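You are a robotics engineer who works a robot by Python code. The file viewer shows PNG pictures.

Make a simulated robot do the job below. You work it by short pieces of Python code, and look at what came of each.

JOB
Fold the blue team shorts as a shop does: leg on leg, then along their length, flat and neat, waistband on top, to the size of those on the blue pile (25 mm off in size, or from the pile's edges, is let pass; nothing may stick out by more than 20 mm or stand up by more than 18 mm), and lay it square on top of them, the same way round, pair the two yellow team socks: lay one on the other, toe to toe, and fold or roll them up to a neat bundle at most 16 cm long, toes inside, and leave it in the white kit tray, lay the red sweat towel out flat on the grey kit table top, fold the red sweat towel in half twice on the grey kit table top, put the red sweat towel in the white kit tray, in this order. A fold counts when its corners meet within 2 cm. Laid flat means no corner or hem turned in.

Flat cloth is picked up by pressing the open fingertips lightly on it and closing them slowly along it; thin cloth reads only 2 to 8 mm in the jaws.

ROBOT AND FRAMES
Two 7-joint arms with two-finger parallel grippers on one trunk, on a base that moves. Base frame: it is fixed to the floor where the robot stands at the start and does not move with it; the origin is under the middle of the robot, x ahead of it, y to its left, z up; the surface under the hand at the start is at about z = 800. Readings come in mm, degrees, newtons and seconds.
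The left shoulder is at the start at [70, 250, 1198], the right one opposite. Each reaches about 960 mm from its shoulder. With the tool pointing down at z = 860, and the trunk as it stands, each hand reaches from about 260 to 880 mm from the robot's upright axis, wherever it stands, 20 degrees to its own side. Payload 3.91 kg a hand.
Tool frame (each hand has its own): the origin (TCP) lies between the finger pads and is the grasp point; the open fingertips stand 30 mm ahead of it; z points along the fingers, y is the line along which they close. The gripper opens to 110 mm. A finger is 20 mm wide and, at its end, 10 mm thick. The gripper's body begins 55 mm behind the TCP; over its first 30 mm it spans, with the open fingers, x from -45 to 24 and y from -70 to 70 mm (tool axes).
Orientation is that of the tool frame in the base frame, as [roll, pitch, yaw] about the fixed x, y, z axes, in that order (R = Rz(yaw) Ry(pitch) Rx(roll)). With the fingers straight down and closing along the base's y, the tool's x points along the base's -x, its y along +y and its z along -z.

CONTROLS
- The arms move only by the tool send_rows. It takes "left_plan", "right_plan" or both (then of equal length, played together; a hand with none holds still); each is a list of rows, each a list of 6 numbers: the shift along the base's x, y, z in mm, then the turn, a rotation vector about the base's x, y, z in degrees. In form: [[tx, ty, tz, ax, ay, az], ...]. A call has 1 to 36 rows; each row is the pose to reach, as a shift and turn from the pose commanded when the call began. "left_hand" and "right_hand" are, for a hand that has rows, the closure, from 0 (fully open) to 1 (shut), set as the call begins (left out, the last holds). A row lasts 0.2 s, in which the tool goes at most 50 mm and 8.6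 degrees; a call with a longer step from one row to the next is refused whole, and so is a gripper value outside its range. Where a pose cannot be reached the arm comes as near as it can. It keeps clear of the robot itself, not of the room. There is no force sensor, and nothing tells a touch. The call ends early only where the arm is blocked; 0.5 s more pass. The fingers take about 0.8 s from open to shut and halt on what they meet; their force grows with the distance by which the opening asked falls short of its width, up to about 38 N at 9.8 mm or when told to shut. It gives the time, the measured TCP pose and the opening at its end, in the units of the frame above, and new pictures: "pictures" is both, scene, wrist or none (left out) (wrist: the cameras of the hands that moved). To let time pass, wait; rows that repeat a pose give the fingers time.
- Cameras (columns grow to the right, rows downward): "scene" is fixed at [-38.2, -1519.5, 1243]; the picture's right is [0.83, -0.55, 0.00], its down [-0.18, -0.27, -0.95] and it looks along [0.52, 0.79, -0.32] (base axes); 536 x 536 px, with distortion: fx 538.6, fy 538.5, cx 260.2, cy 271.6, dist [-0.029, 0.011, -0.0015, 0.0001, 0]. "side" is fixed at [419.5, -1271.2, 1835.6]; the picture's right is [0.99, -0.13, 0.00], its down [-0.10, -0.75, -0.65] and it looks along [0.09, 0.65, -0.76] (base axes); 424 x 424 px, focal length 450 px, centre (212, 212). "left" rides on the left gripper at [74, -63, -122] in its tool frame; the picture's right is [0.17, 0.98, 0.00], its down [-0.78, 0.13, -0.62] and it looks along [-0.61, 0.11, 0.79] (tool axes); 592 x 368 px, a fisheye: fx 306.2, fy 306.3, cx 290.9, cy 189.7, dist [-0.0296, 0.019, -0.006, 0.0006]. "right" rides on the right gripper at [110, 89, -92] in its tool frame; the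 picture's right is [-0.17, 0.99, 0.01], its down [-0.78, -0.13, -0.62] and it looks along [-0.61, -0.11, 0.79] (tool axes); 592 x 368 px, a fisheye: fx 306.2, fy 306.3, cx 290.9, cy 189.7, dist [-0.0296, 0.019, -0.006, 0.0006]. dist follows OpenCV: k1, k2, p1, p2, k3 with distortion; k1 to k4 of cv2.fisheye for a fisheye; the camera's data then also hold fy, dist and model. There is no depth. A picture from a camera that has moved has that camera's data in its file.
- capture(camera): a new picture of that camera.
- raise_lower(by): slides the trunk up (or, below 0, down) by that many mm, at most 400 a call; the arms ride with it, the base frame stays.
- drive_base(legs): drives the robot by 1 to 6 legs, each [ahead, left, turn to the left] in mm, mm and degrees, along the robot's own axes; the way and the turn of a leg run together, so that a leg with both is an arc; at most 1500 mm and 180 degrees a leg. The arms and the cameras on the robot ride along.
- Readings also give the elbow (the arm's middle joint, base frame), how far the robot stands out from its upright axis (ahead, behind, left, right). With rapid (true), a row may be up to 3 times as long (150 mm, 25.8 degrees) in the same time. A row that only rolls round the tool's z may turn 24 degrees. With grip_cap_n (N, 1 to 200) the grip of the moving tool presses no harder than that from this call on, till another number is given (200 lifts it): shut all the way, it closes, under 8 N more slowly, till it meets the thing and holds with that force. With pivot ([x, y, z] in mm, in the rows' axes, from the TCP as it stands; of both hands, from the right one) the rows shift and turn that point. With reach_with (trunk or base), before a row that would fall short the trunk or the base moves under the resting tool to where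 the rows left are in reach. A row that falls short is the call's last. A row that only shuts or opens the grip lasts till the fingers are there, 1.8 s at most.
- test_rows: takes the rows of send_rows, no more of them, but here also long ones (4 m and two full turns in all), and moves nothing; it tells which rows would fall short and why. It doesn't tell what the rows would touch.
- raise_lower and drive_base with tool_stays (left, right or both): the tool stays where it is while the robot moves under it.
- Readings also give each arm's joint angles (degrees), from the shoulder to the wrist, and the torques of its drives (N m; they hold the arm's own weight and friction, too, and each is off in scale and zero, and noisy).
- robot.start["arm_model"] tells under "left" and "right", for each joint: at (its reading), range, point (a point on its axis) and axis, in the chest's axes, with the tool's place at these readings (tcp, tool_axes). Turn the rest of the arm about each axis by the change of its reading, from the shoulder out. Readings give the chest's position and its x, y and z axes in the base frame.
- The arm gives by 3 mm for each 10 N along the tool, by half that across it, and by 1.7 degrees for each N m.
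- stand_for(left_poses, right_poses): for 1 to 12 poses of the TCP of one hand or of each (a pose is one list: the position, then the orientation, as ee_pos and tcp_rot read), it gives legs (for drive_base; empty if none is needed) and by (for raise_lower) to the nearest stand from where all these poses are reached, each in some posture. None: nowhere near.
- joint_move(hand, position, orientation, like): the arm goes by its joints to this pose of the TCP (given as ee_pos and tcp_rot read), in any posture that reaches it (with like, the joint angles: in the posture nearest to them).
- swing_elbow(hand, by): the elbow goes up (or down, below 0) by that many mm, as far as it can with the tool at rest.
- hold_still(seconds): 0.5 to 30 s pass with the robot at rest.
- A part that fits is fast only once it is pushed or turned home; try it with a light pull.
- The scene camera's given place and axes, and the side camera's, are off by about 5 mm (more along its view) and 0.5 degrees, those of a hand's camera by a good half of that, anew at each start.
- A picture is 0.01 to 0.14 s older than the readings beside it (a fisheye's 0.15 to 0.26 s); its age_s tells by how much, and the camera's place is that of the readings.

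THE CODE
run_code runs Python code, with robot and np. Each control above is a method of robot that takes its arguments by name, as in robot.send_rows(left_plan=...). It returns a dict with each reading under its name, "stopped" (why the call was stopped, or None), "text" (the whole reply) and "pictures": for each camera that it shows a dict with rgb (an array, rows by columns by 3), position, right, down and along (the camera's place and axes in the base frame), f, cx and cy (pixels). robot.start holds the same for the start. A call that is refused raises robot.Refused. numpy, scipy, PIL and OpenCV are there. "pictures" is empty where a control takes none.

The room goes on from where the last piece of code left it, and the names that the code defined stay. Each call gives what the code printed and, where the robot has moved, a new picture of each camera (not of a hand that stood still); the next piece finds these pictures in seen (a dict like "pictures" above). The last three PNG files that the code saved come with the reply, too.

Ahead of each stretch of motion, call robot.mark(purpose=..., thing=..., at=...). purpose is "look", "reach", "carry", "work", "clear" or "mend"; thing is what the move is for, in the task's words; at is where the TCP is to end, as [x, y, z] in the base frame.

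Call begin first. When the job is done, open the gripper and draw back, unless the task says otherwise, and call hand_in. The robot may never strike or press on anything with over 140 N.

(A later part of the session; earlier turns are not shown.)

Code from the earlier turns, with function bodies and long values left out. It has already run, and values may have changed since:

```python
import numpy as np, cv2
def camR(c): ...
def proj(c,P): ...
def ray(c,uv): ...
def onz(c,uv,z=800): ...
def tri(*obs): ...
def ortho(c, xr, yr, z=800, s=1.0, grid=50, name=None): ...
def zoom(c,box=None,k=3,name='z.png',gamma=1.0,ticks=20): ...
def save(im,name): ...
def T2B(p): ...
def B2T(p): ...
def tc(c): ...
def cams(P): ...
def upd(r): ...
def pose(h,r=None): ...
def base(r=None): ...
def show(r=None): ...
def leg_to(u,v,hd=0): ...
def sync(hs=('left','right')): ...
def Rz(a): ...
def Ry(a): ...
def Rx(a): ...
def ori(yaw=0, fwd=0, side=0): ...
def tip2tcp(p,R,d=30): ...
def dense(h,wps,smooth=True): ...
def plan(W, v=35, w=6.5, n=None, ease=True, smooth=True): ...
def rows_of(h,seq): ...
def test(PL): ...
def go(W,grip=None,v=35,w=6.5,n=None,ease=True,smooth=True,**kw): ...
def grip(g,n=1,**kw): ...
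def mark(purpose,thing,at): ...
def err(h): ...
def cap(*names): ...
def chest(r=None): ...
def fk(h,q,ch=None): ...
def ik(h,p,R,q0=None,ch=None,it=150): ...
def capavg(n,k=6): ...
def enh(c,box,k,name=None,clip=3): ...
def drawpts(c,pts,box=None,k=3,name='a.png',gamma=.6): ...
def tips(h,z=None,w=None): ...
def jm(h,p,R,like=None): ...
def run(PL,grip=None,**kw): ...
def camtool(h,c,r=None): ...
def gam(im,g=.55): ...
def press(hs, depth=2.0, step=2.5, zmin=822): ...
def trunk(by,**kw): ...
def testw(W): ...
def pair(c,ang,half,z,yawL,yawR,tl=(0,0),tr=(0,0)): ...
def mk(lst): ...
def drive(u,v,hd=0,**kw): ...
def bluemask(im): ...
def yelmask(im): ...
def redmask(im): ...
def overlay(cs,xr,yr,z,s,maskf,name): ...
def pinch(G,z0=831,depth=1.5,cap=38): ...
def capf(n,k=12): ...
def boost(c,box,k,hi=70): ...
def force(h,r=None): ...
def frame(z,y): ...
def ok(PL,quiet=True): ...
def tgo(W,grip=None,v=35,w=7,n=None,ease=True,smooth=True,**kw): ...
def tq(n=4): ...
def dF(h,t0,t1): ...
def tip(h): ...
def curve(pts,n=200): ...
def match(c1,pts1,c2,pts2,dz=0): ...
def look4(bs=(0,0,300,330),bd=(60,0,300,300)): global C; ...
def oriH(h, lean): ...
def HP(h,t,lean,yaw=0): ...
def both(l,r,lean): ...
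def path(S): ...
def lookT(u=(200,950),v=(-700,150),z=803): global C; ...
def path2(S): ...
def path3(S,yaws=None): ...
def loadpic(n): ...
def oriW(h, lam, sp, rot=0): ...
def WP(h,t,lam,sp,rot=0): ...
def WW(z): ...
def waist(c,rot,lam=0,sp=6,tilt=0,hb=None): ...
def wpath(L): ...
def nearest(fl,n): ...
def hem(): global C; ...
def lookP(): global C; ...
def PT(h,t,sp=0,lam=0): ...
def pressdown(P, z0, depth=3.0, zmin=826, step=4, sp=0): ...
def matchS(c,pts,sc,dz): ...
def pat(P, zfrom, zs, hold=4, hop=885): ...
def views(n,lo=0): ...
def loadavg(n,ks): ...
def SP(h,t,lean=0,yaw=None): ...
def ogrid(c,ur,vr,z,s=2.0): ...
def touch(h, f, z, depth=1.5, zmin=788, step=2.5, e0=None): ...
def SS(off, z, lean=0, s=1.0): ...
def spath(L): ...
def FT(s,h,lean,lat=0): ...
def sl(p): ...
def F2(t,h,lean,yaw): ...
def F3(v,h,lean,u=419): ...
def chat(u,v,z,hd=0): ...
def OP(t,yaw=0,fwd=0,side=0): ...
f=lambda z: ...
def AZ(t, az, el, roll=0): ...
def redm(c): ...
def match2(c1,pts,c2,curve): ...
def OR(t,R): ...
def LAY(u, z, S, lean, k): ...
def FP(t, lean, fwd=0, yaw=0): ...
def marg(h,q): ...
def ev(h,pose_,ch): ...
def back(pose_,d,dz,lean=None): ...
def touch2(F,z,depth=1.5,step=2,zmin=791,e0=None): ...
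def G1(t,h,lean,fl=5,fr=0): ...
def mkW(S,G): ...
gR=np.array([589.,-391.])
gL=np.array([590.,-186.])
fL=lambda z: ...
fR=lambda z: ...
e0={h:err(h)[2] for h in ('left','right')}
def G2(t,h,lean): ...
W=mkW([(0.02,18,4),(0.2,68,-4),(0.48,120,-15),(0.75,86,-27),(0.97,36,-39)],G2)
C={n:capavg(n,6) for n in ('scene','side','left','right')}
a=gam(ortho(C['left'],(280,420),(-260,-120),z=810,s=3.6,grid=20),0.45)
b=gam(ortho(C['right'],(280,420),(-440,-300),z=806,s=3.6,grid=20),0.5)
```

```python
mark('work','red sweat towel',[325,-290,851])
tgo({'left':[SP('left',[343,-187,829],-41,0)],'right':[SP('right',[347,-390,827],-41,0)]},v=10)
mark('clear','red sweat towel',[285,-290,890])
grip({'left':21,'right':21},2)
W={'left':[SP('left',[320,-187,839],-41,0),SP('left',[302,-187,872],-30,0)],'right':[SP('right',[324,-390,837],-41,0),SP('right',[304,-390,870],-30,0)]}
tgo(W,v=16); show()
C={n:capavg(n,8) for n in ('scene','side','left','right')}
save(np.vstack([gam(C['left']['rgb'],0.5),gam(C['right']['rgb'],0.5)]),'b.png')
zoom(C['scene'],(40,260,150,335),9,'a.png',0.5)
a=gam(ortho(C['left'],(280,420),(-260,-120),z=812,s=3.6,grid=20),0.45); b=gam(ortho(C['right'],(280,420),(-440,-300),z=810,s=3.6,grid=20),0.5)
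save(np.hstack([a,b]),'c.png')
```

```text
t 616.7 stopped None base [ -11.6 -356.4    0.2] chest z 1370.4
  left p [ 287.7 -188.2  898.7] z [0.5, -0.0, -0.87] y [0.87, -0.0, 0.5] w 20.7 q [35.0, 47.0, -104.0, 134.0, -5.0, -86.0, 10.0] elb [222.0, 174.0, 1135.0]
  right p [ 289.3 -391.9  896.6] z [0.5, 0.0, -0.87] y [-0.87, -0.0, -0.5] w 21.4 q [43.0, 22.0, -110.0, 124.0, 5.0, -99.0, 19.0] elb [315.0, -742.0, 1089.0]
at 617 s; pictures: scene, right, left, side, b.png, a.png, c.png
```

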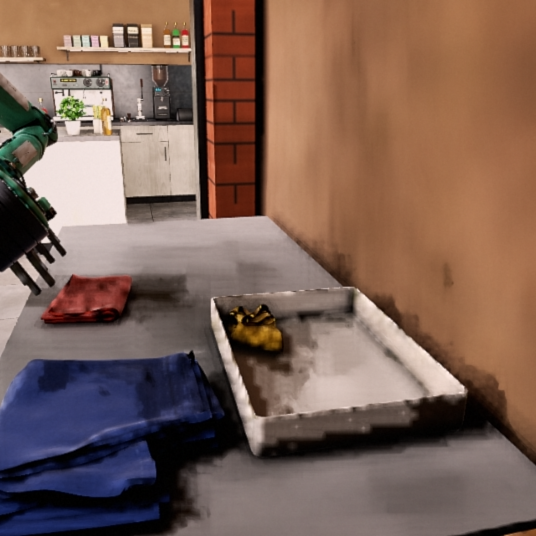

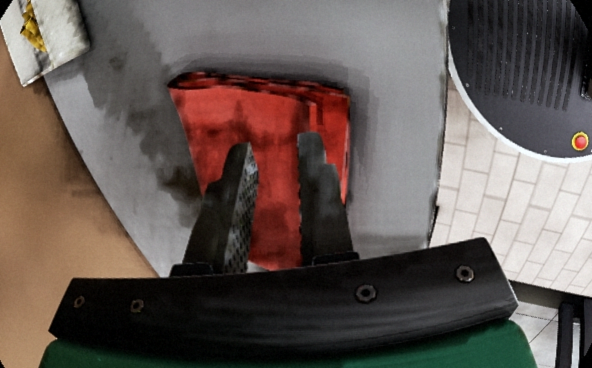

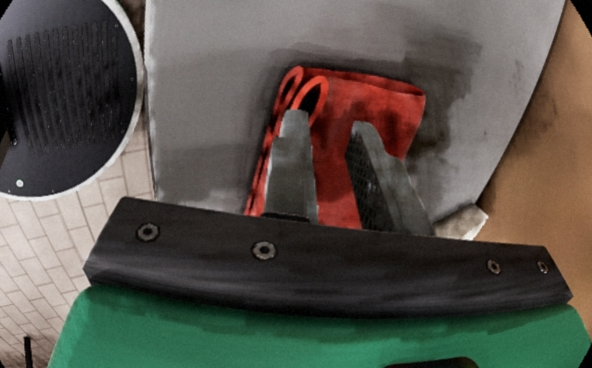

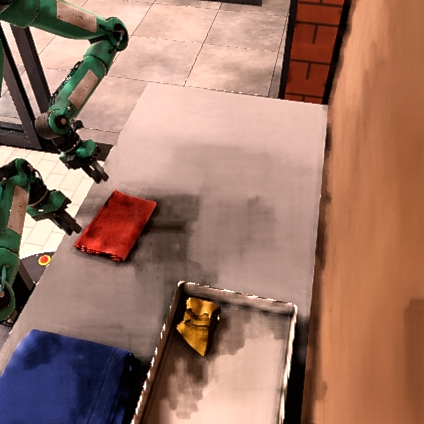

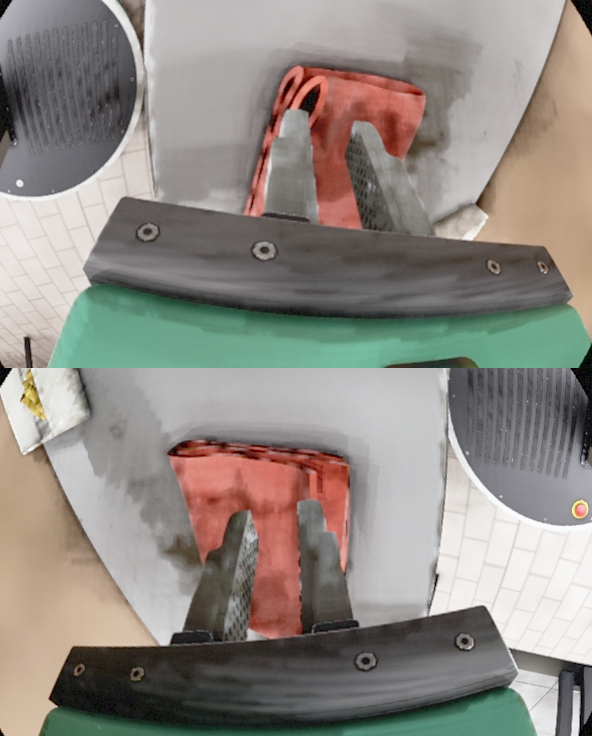

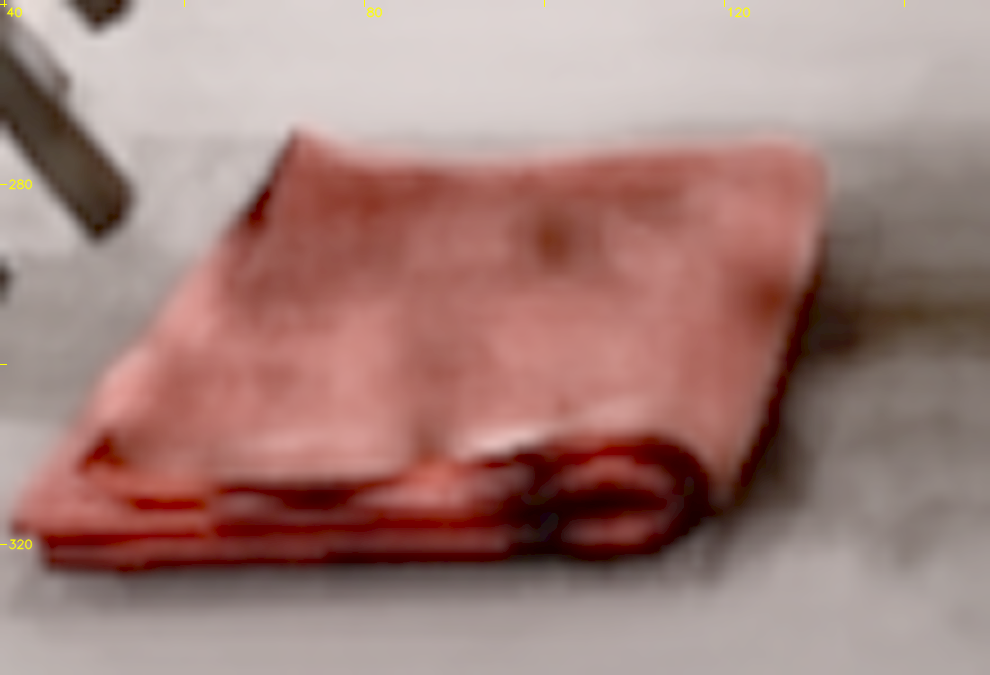

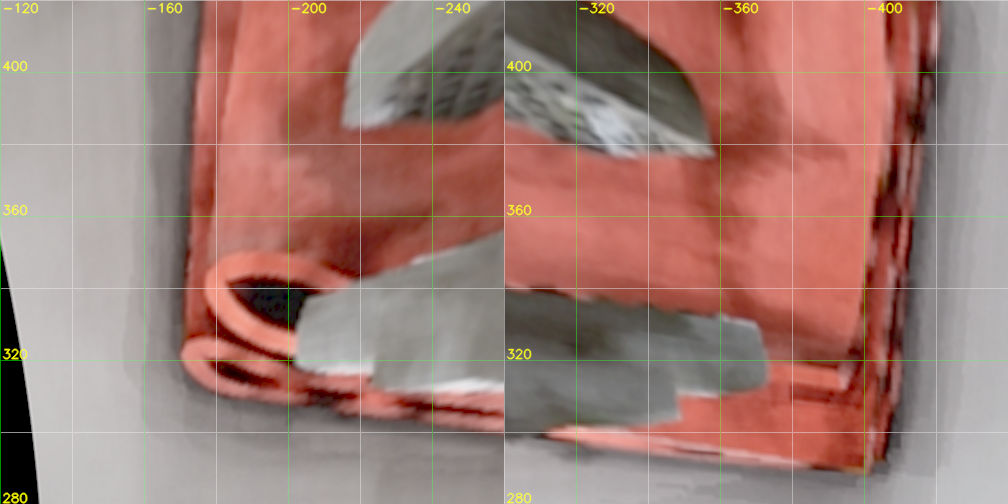

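```python
C={n:capavg(n,16) for n in ('scene','side','left','right')}
zoom(C['right'],(285,70,365,150),12,'a.png',0.5,ticks=5)
zoom(C['scene'],(35,295,75,330),24,'b.png',0.5,ticks=5)
zoom(C['side'],(65,225,110,265),22,'c.png',0.5,ticks=5)
print(C['right']['position'],C['left']['position'])
```

```text
[ 223.4 -469.7  971.9] [ 213.5 -120.9  973.9]
at 617 s; pictures: a.png, b.png, c.png
```

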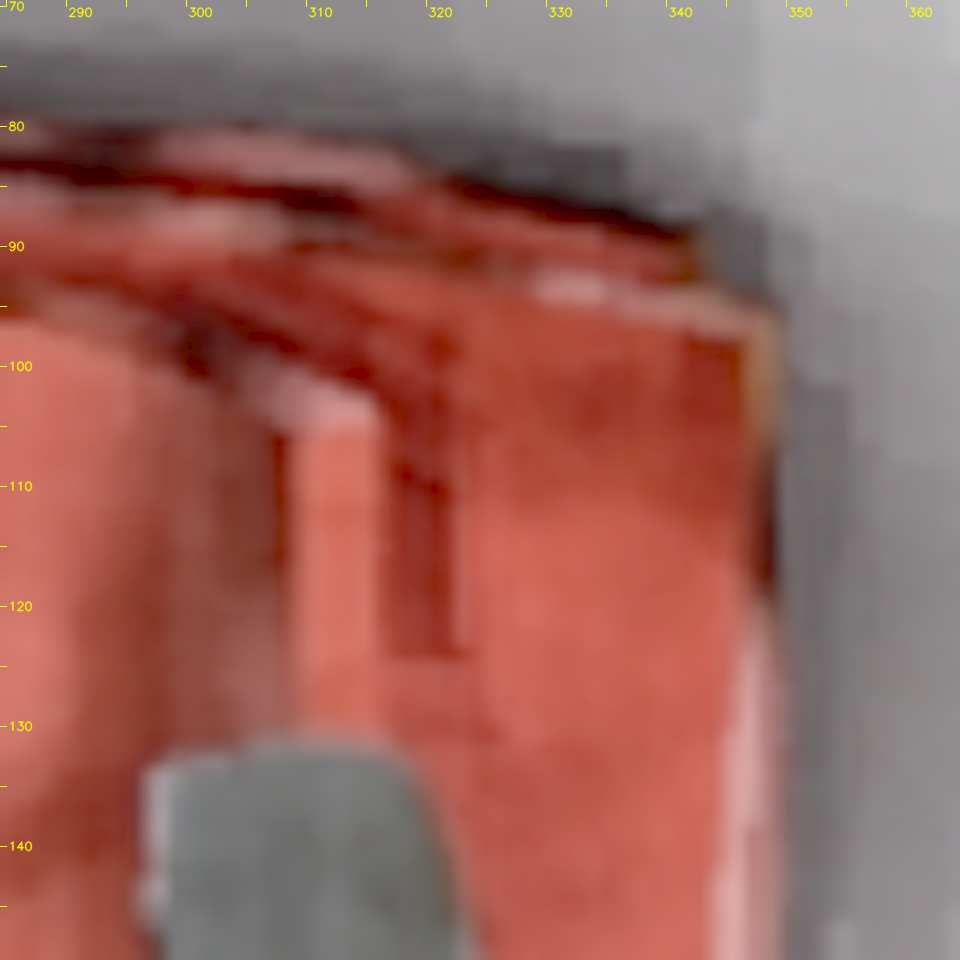

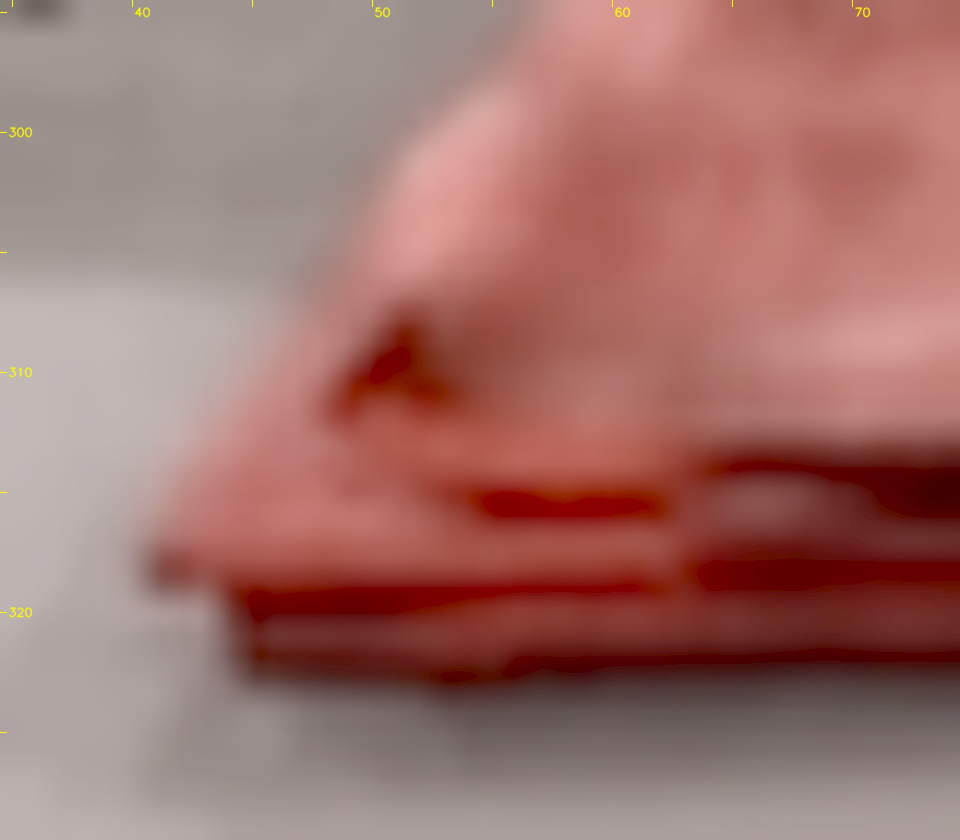

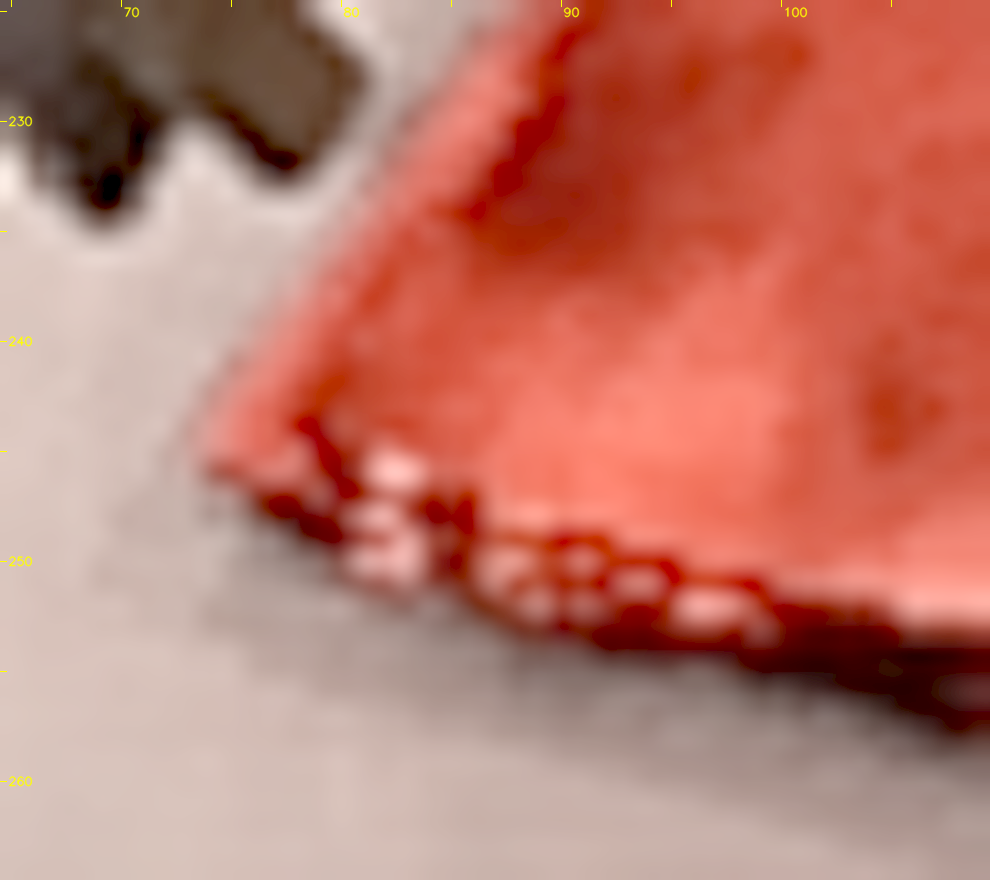

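```python
def corners(obsR,obsS,cR=None,cS=None,zD=802.5):
    cR=cR or C['right']; cS=cS or C['scene']
    D0=np.ravel(onz(cR,obsR['D'],zD)); off=np.ravel(proj(cS,D0))-np.array(obsS['D']); print('scene offset px',off.round(1)); P={}
    for k in obsR:
        P[k],e=tri((cR,obsR[k]),(cS,tuple(np.array(obsS[k])+off))); print(k,P[k].round(1),e)
    ks=list(P)
    for i in range(len(ks)):
        for j in range(i): d=P[ks[i]]-P[ks[j]]; print(ks[j],ks[i],'horiz %.1f 3d %.1f'%(np.linalg.norm(d[:2]),np.linalg.norm(d)))
    return P
P=corners({'D':(342,90.5),'A':(347.5,96),'B':(319.5,104),'C':(312,103.5)},{'D':(44.5,321.5),'A':(41,318),'B':(48.5,311.5),'C':(51.5,308.5)})
zoom(C['left'],(250,50,350,150),9,'a.png',0.5,ticks=10)
zoom(C['scene'],(50,265,100,305),20,'b.png',0.5,ticks=5)
zoom(C['side'],(100,180,140,215),22,'c.png',0.5,ticks=5)
```

```text
scene offset px [-1.1  4.8]
D [ 295.7 -401.7  802.5] [0.0, 0.0]
A [ 289.7 -401.   810. ] [0.4, 0.4]
B [ 304.4 -398.9  821.1] [1.1, 1.1]
C [ 309.1 -399.7  825.6] [3.2, 3.2]
D A horiz 6.0 3d 9.6
D B horiz 9.1 3d 20.7
A B horiz 14.8 3d 18.5
D C horiz 13.5 3d 26.8
A C horiz 19.4 3d 24.9
B C horiz 4.8 3d 6.6
at 617 s; pictures: a.png, b.png, c.png
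```

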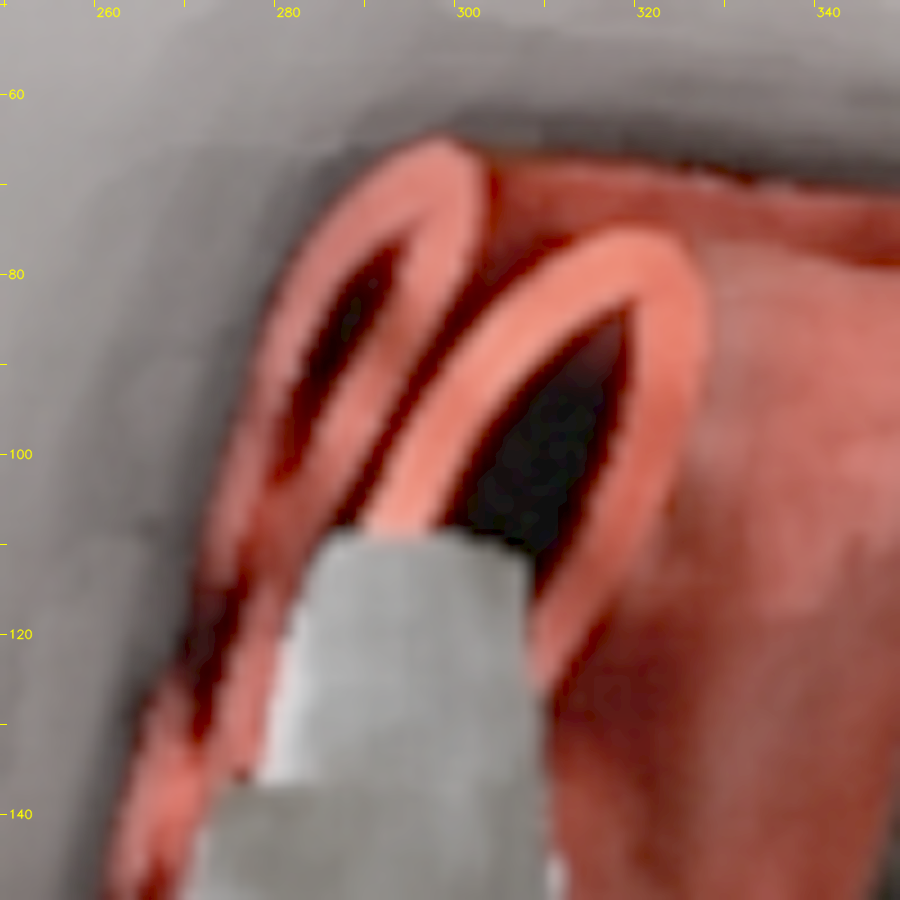

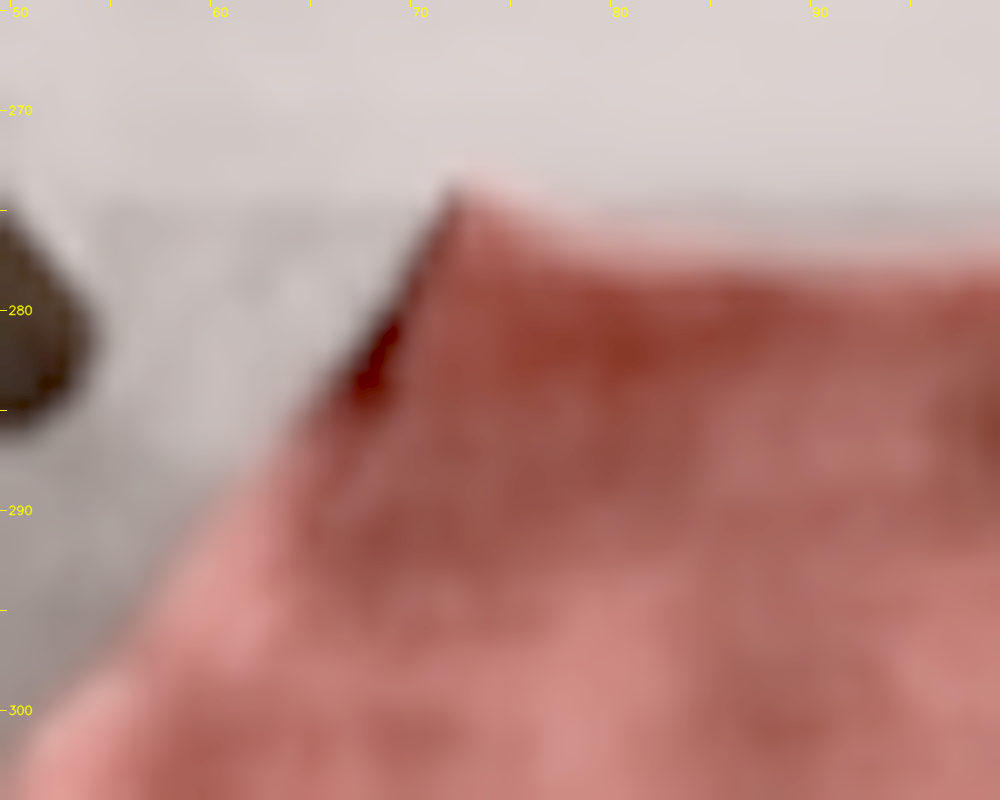

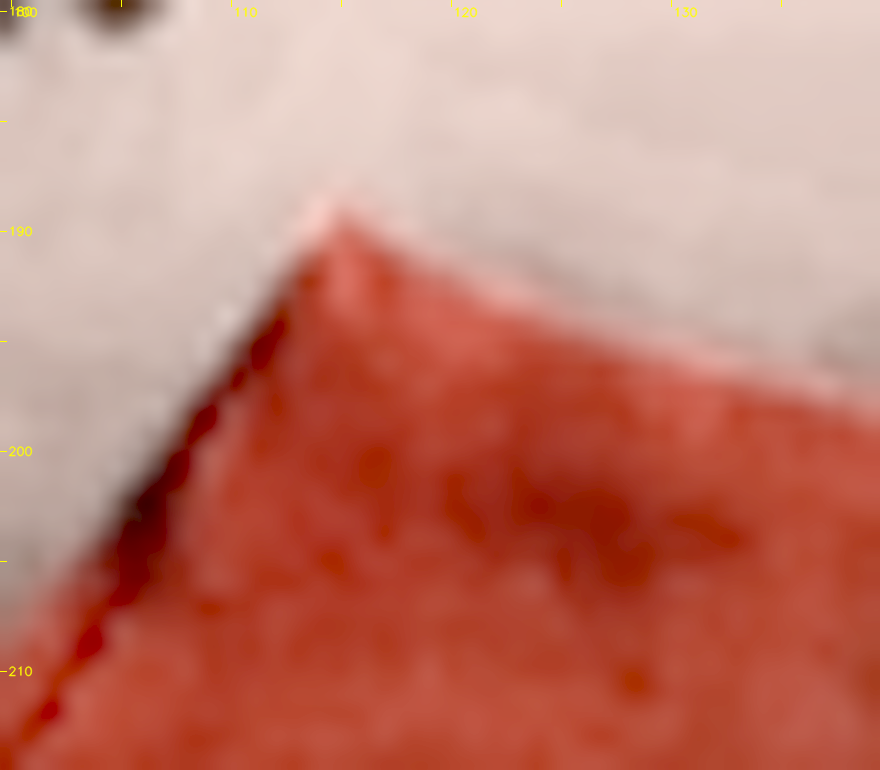

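```python
gR=np.array([317.,-388.]); YT=-7
fR=lambda z: SP('right',[gR[0],gR[1],z],-3,YT)
mark('mend','red sweat towel',[316,-388,844])
W={'right':[SP('right',[313,-388,850],-12,YT),fR(822)]}
PL=plan(W,18,6); print(ok(PL))
tgo(W,grip={'right':40},v=18,w=6); print(err('right'))
C={n:capavg(n,8) for n in ('scene','right')}
zoom(C['right'],(220,70,380,200),6,'a.png',0.5,ticks=10)
zoom(C['scene'],(25,275,95,335),14,'b.png',0.5,ticks=5)
show()
```

```text
True
[-0.3 -2.2  0.3]
t 618.5 stopped None base [ -11.6 -356.4    0.2] chest z 1370.4
  left p [ 287.5 -188.8  898.9] z [0.5, -0.0, -0.87] y [0.87, -0.0, 0.5] w 20.7 q [35.0, 47.0, -104.0, 134.0, -5.0, -86.0, 10.0] elb [223.0, 173.0, 1135.0]
  right p [ 315.2 -390.   852.3] z [0.05, -0.0, -1.0] y [-0.99, 0.12, -0.05] w 40.2 q [41.0, 25.0, -96.0, 113.0, 36.0, -86.0, 10.0] elb [307.0, -758.0, 1090.0]
at 619 s; pictures: scene, right, side, a.png, b.png
```

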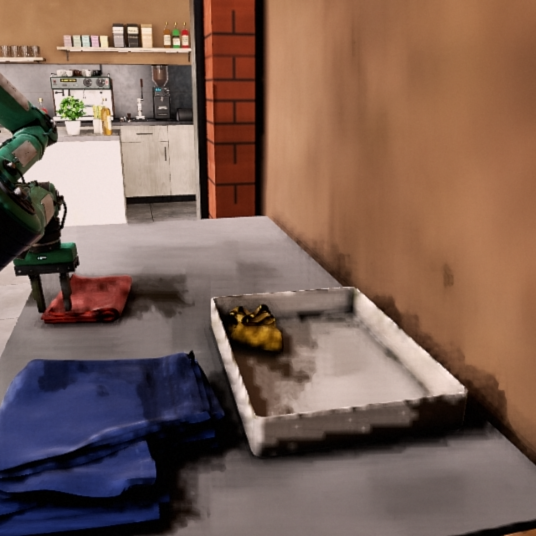

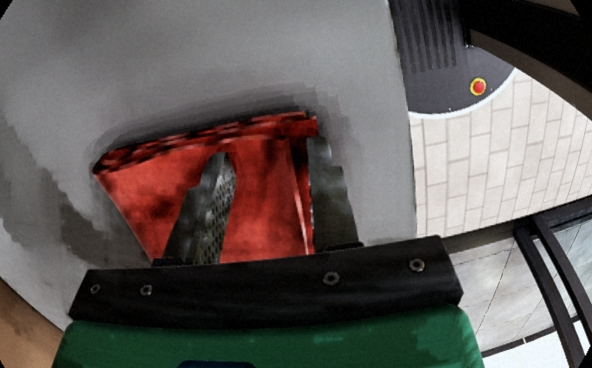

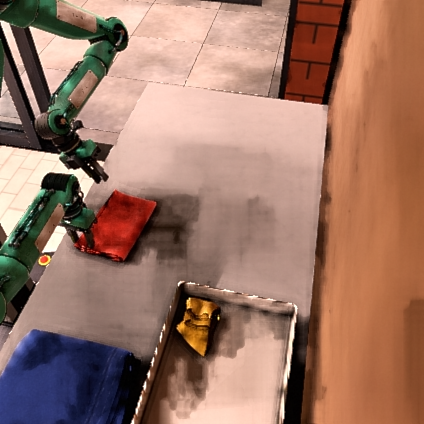

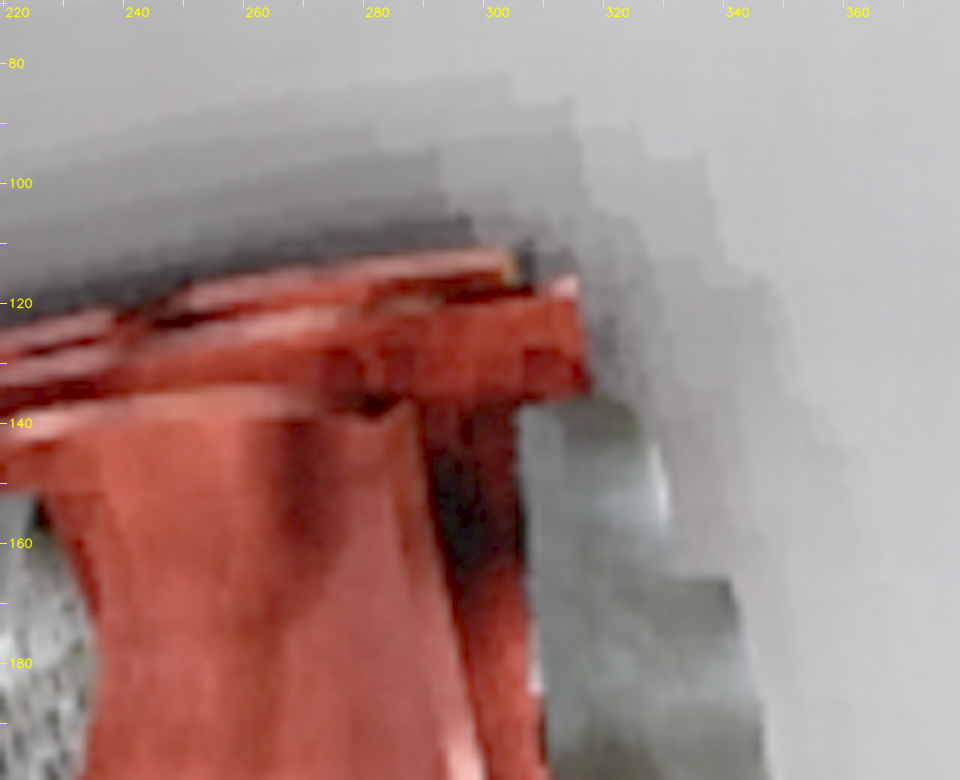

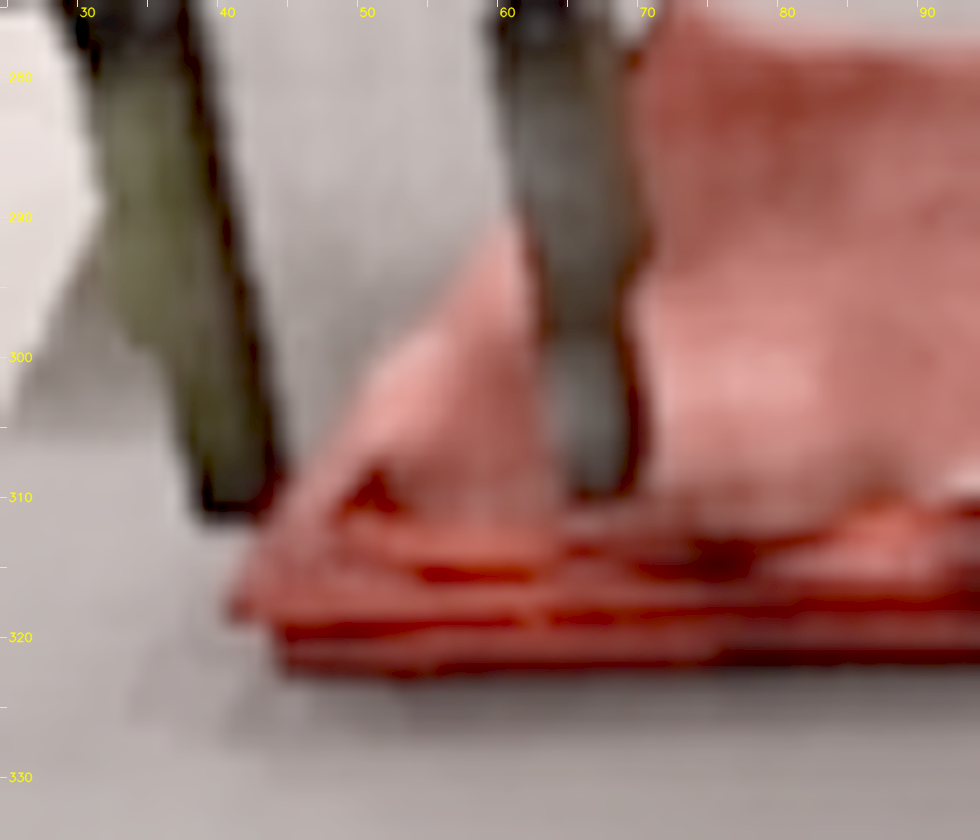

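```python
gR=np.array([319.,-386.])
z=touch('right',fR,815.5,0.9,zmin=811,step=1.3,e0=0.3)
print(pose('right')[0][2]-30,tips('right'))
C={n:capavg(n,8) for n in ('scene','right')}
zoom(C['right'],(200,70,360,200),6,'a.png',0.5,ticks=10)
zoom(C['scene'],(25,275,95,335),14,'b.png',0.5,ticks=5)
```

```text
right z cmd 810.3000000000002 give 1.0
811.6 [[ 339.8 -380.4  812.8]
 [ 300.  -375.5  810.6]
 [ 337.4 -400.3  812.7]
 [ 297.5 -395.4  810.5]]
at 621 s; pictures: scene, right, side, a.png, b.png
```

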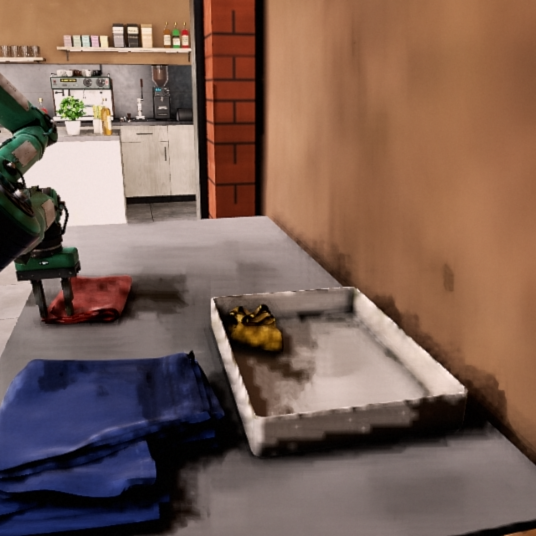

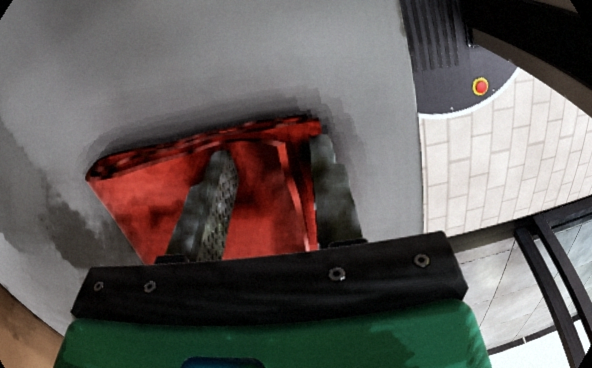

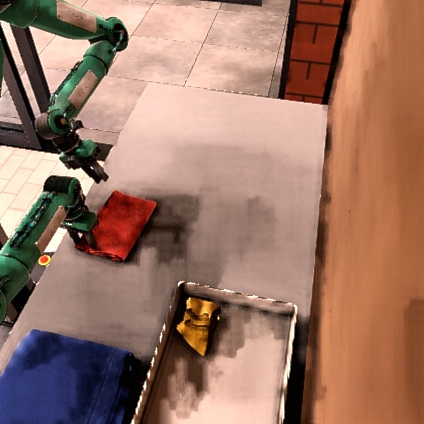

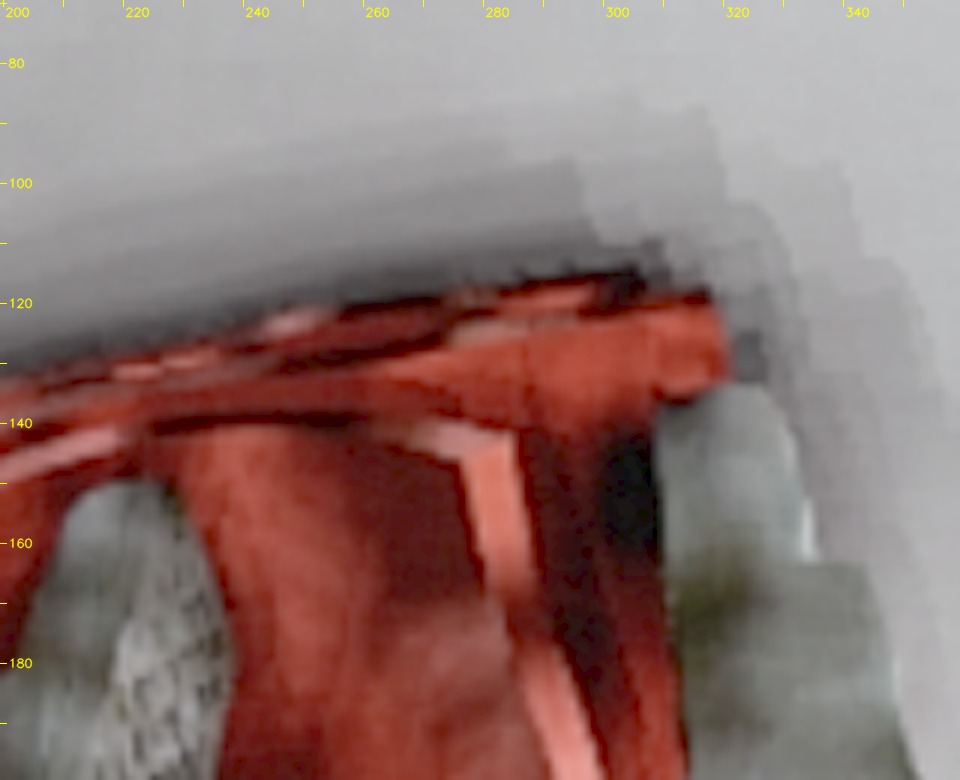

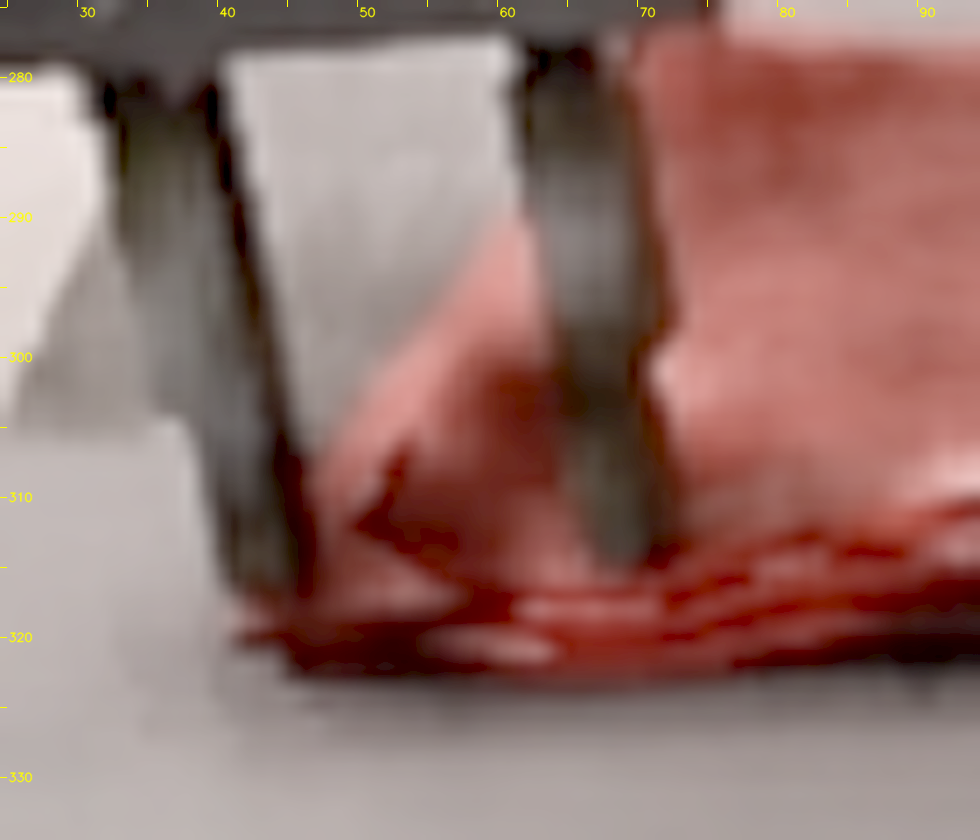

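```python
dT=np.array([np.cos(np.radians(YT)),np.sin(np.radians(YT))]); pin=gR+dT*20
zi=811.3; le=-3
def PIN(w,lean):
    c=pin-dT*w/2; return SP('right',[c[0],c[1],zi+np.sin(np.radians(lean))*w/2],lean,YT)
# lean>0 lowers the far finger relative to the near one
run({'right':[PIN(40,4)]})
for w in (30,20): run({'right':[PIN(w,5)]},{'right':w},grip_cap_n=15)
run({'right':[PIN(9,5)]},{'right':9}); grip({'right':0},1)
show(); print(err('right'))
C={n:capavg(n,8) for n in ('scene','right')}
zoom(C['right'],(190,70,350,200),6,'a.png',0.5,ticks=10)
zoom(C['scene'],(25,275,95,335),14,'b.png',0.5,ticks=5)
```

```text
t 624.8 stopped None base [ -11.5 -356.4    0.2] chest z 1370.7
  left p [ 287.6 -188.6  898.9] z [0.5, -0.0, -0.87] y [0.87, -0.0, 0.5] w 20.7 q [35.0, 47.0, -104.0, 134.0, -5.0, -86.0, 10.0] elb [223.0, 173.0, 1135.0]
  right p [ 336.7 -389.9  843.1] z [-0.09, 0.01, -1.0] y [-0.99, 0.12, 0.09] w 3.1 q [43.0, 24.0, -93.0, 106.0, 47.0, -82.0, 3.0] elb [317.0, -755.0, 1098.0]
[-0.3 -1.7  1.5]
at 625 s; pictures: scene, right, side, a.png, b.png
```

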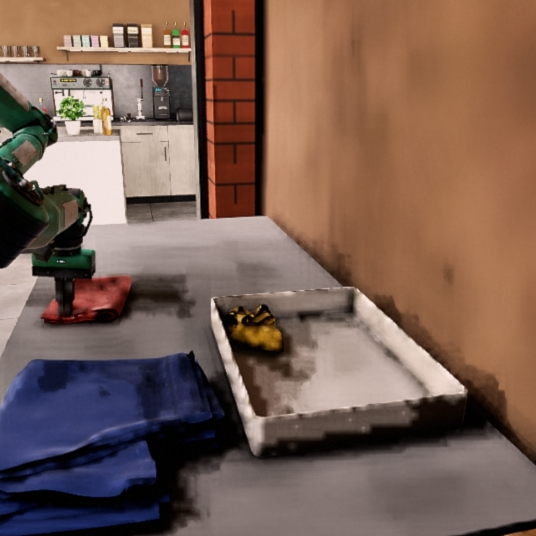

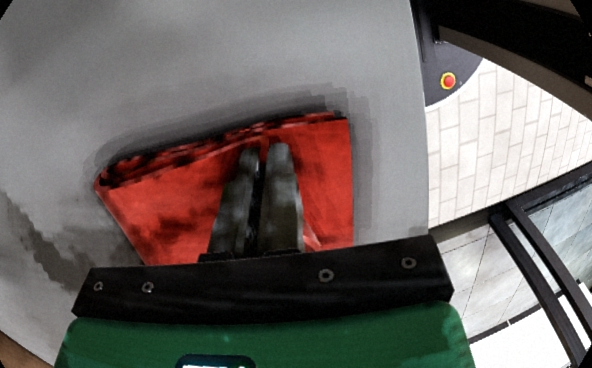

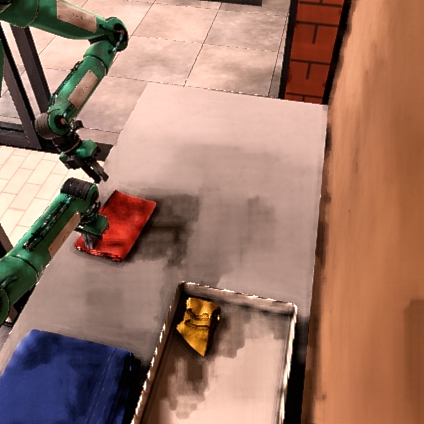

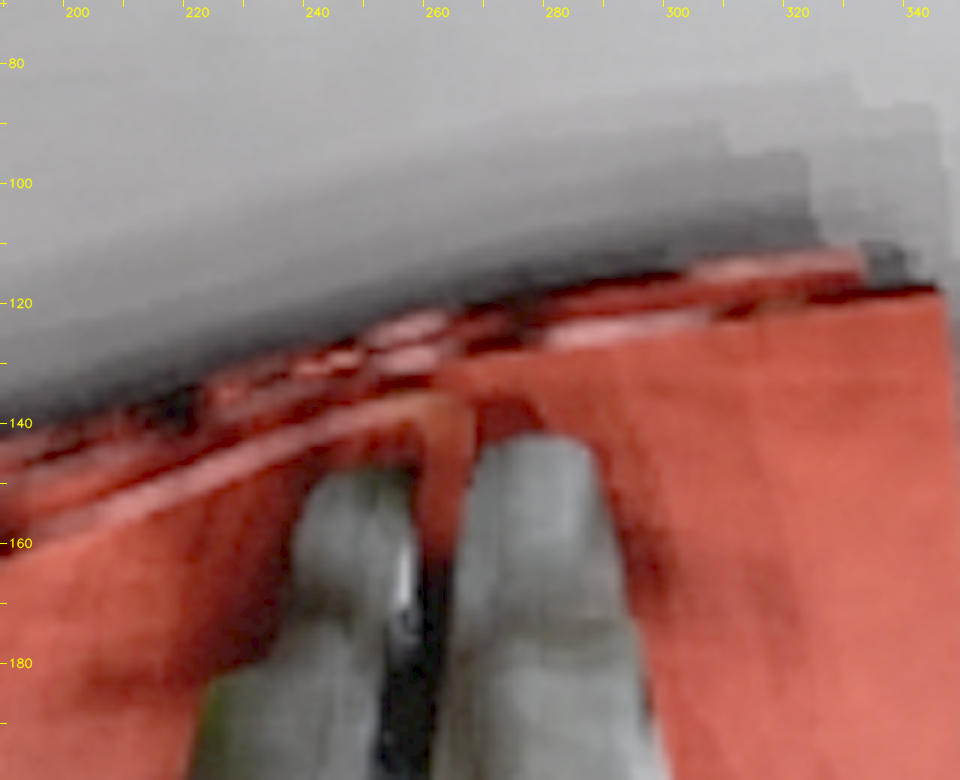

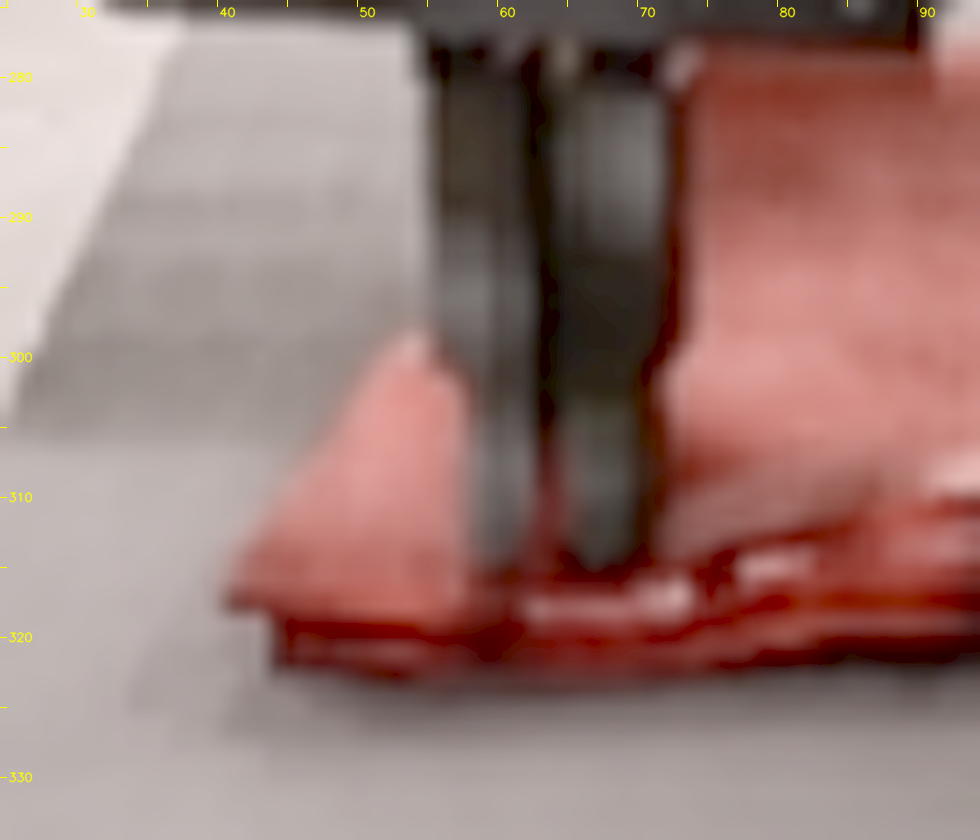

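```python
C={n:capavg(n,24) for n in ('scene','side','left','right')}
zoom(C['right'],(240,100,360,160),8.5,'a.png',0.5,ticks=10)
zoom(C['right'],(85,120,265,200),5.8,'b.png',0.5,ticks=10)
zoom(C['scene'],(35,295,130,330),11,'c.png',0.42,ticks=5)
```

```text
at 625 s; pictures: a.png, b.png, c.png
```

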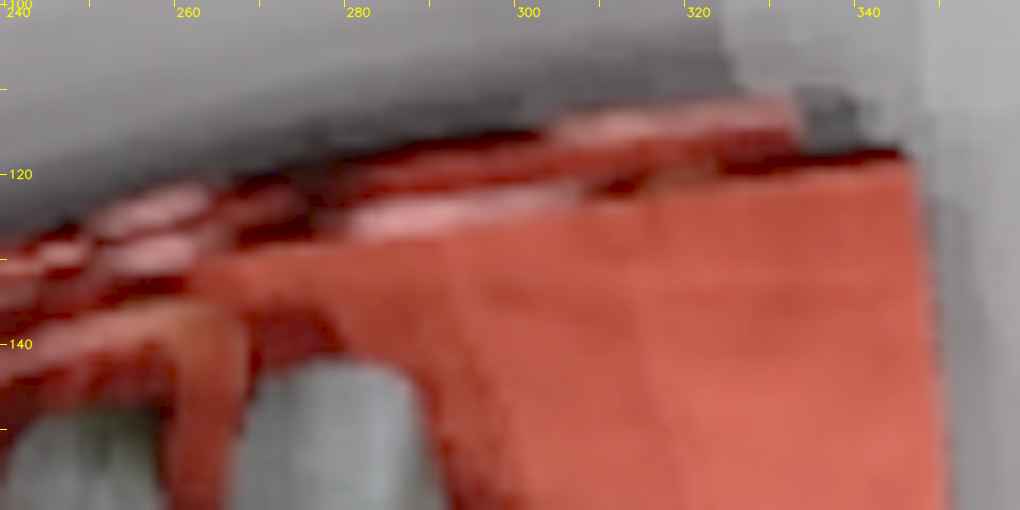

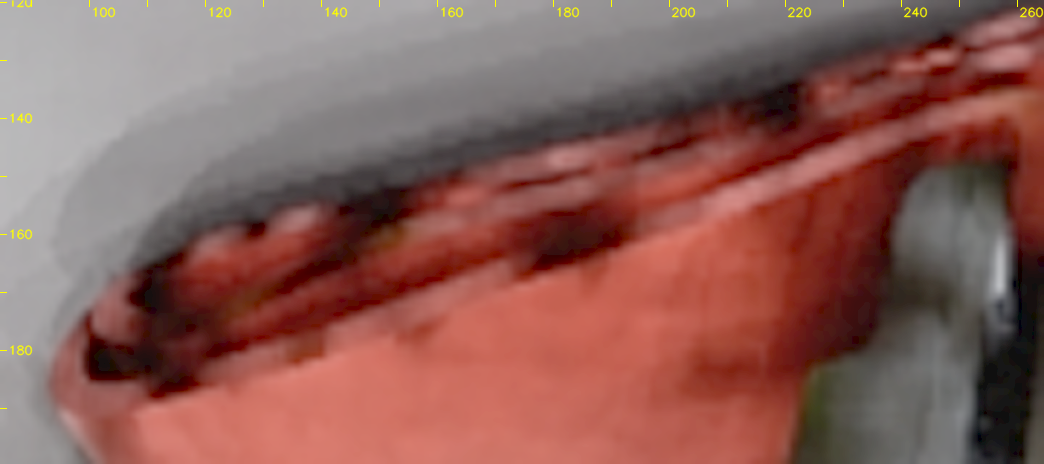

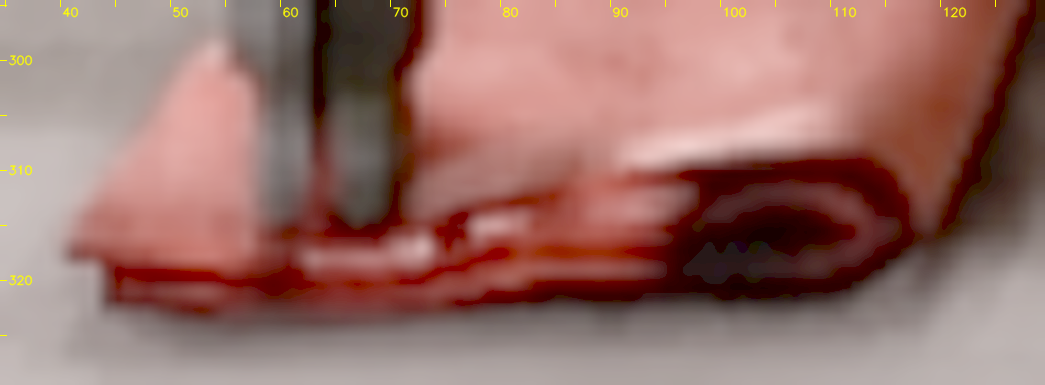

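```python
p0=tip('right').copy(); print(p0)
e=p0[:2]-dT*9+np.array([0,-2.5])
W={'right':[SP('right',[p0[0]-1,p0[1],824],-8,YT),SP('right',[p0[0]-5,p0[1]-1,834],-30,YT),SP('right',[e[0],e[1],829],-52,YT)]}
PL=plan(W,12,6.5); print(len(PL['right']),ok(PL))
mark('mend','red sweat towel',list(W['right'][-1][0]))
run(PL); show(); print(err('right'))
C={n:capavg(n,12) for n in ('scene','right','side')}
zoom(C['right'],(170,50,400,200),4.5,'a.png',0.5,ticks=10)
zoom(C['scene'],(15,275,130,335),9,'b.png',0.45,ticks=5)
```

```text
[ 334.4 -387.9  811.7]
11 True
t 627.3 stopped None base [ -11.5 -356.3    0.2] chest z 1369.8
  left p [ 287.2 -188.4  898.9] z [0.5, -0.0, -0.87] y [0.87, -0.0, 0.5] w 20.7 q [35.0, 47.0, -104.0, 134.0, -5.0, -86.0, 10.0] elb [223.0, 173.0, 1134.0]
  right p [ 301.1 -388.3  848.8] z [0.78, -0.09, -0.62] y [-0.61, 0.08, -0.79] w 3.1 q [37.0, 16.0, -118.0, 110.0, -18.0, -106.0, 29.0] elb [292.0, -702.0, 1055.0]
[-0.9 -1.9  1.3]
at 627 s; pictures: scene, right, side, a.png, b.png
```

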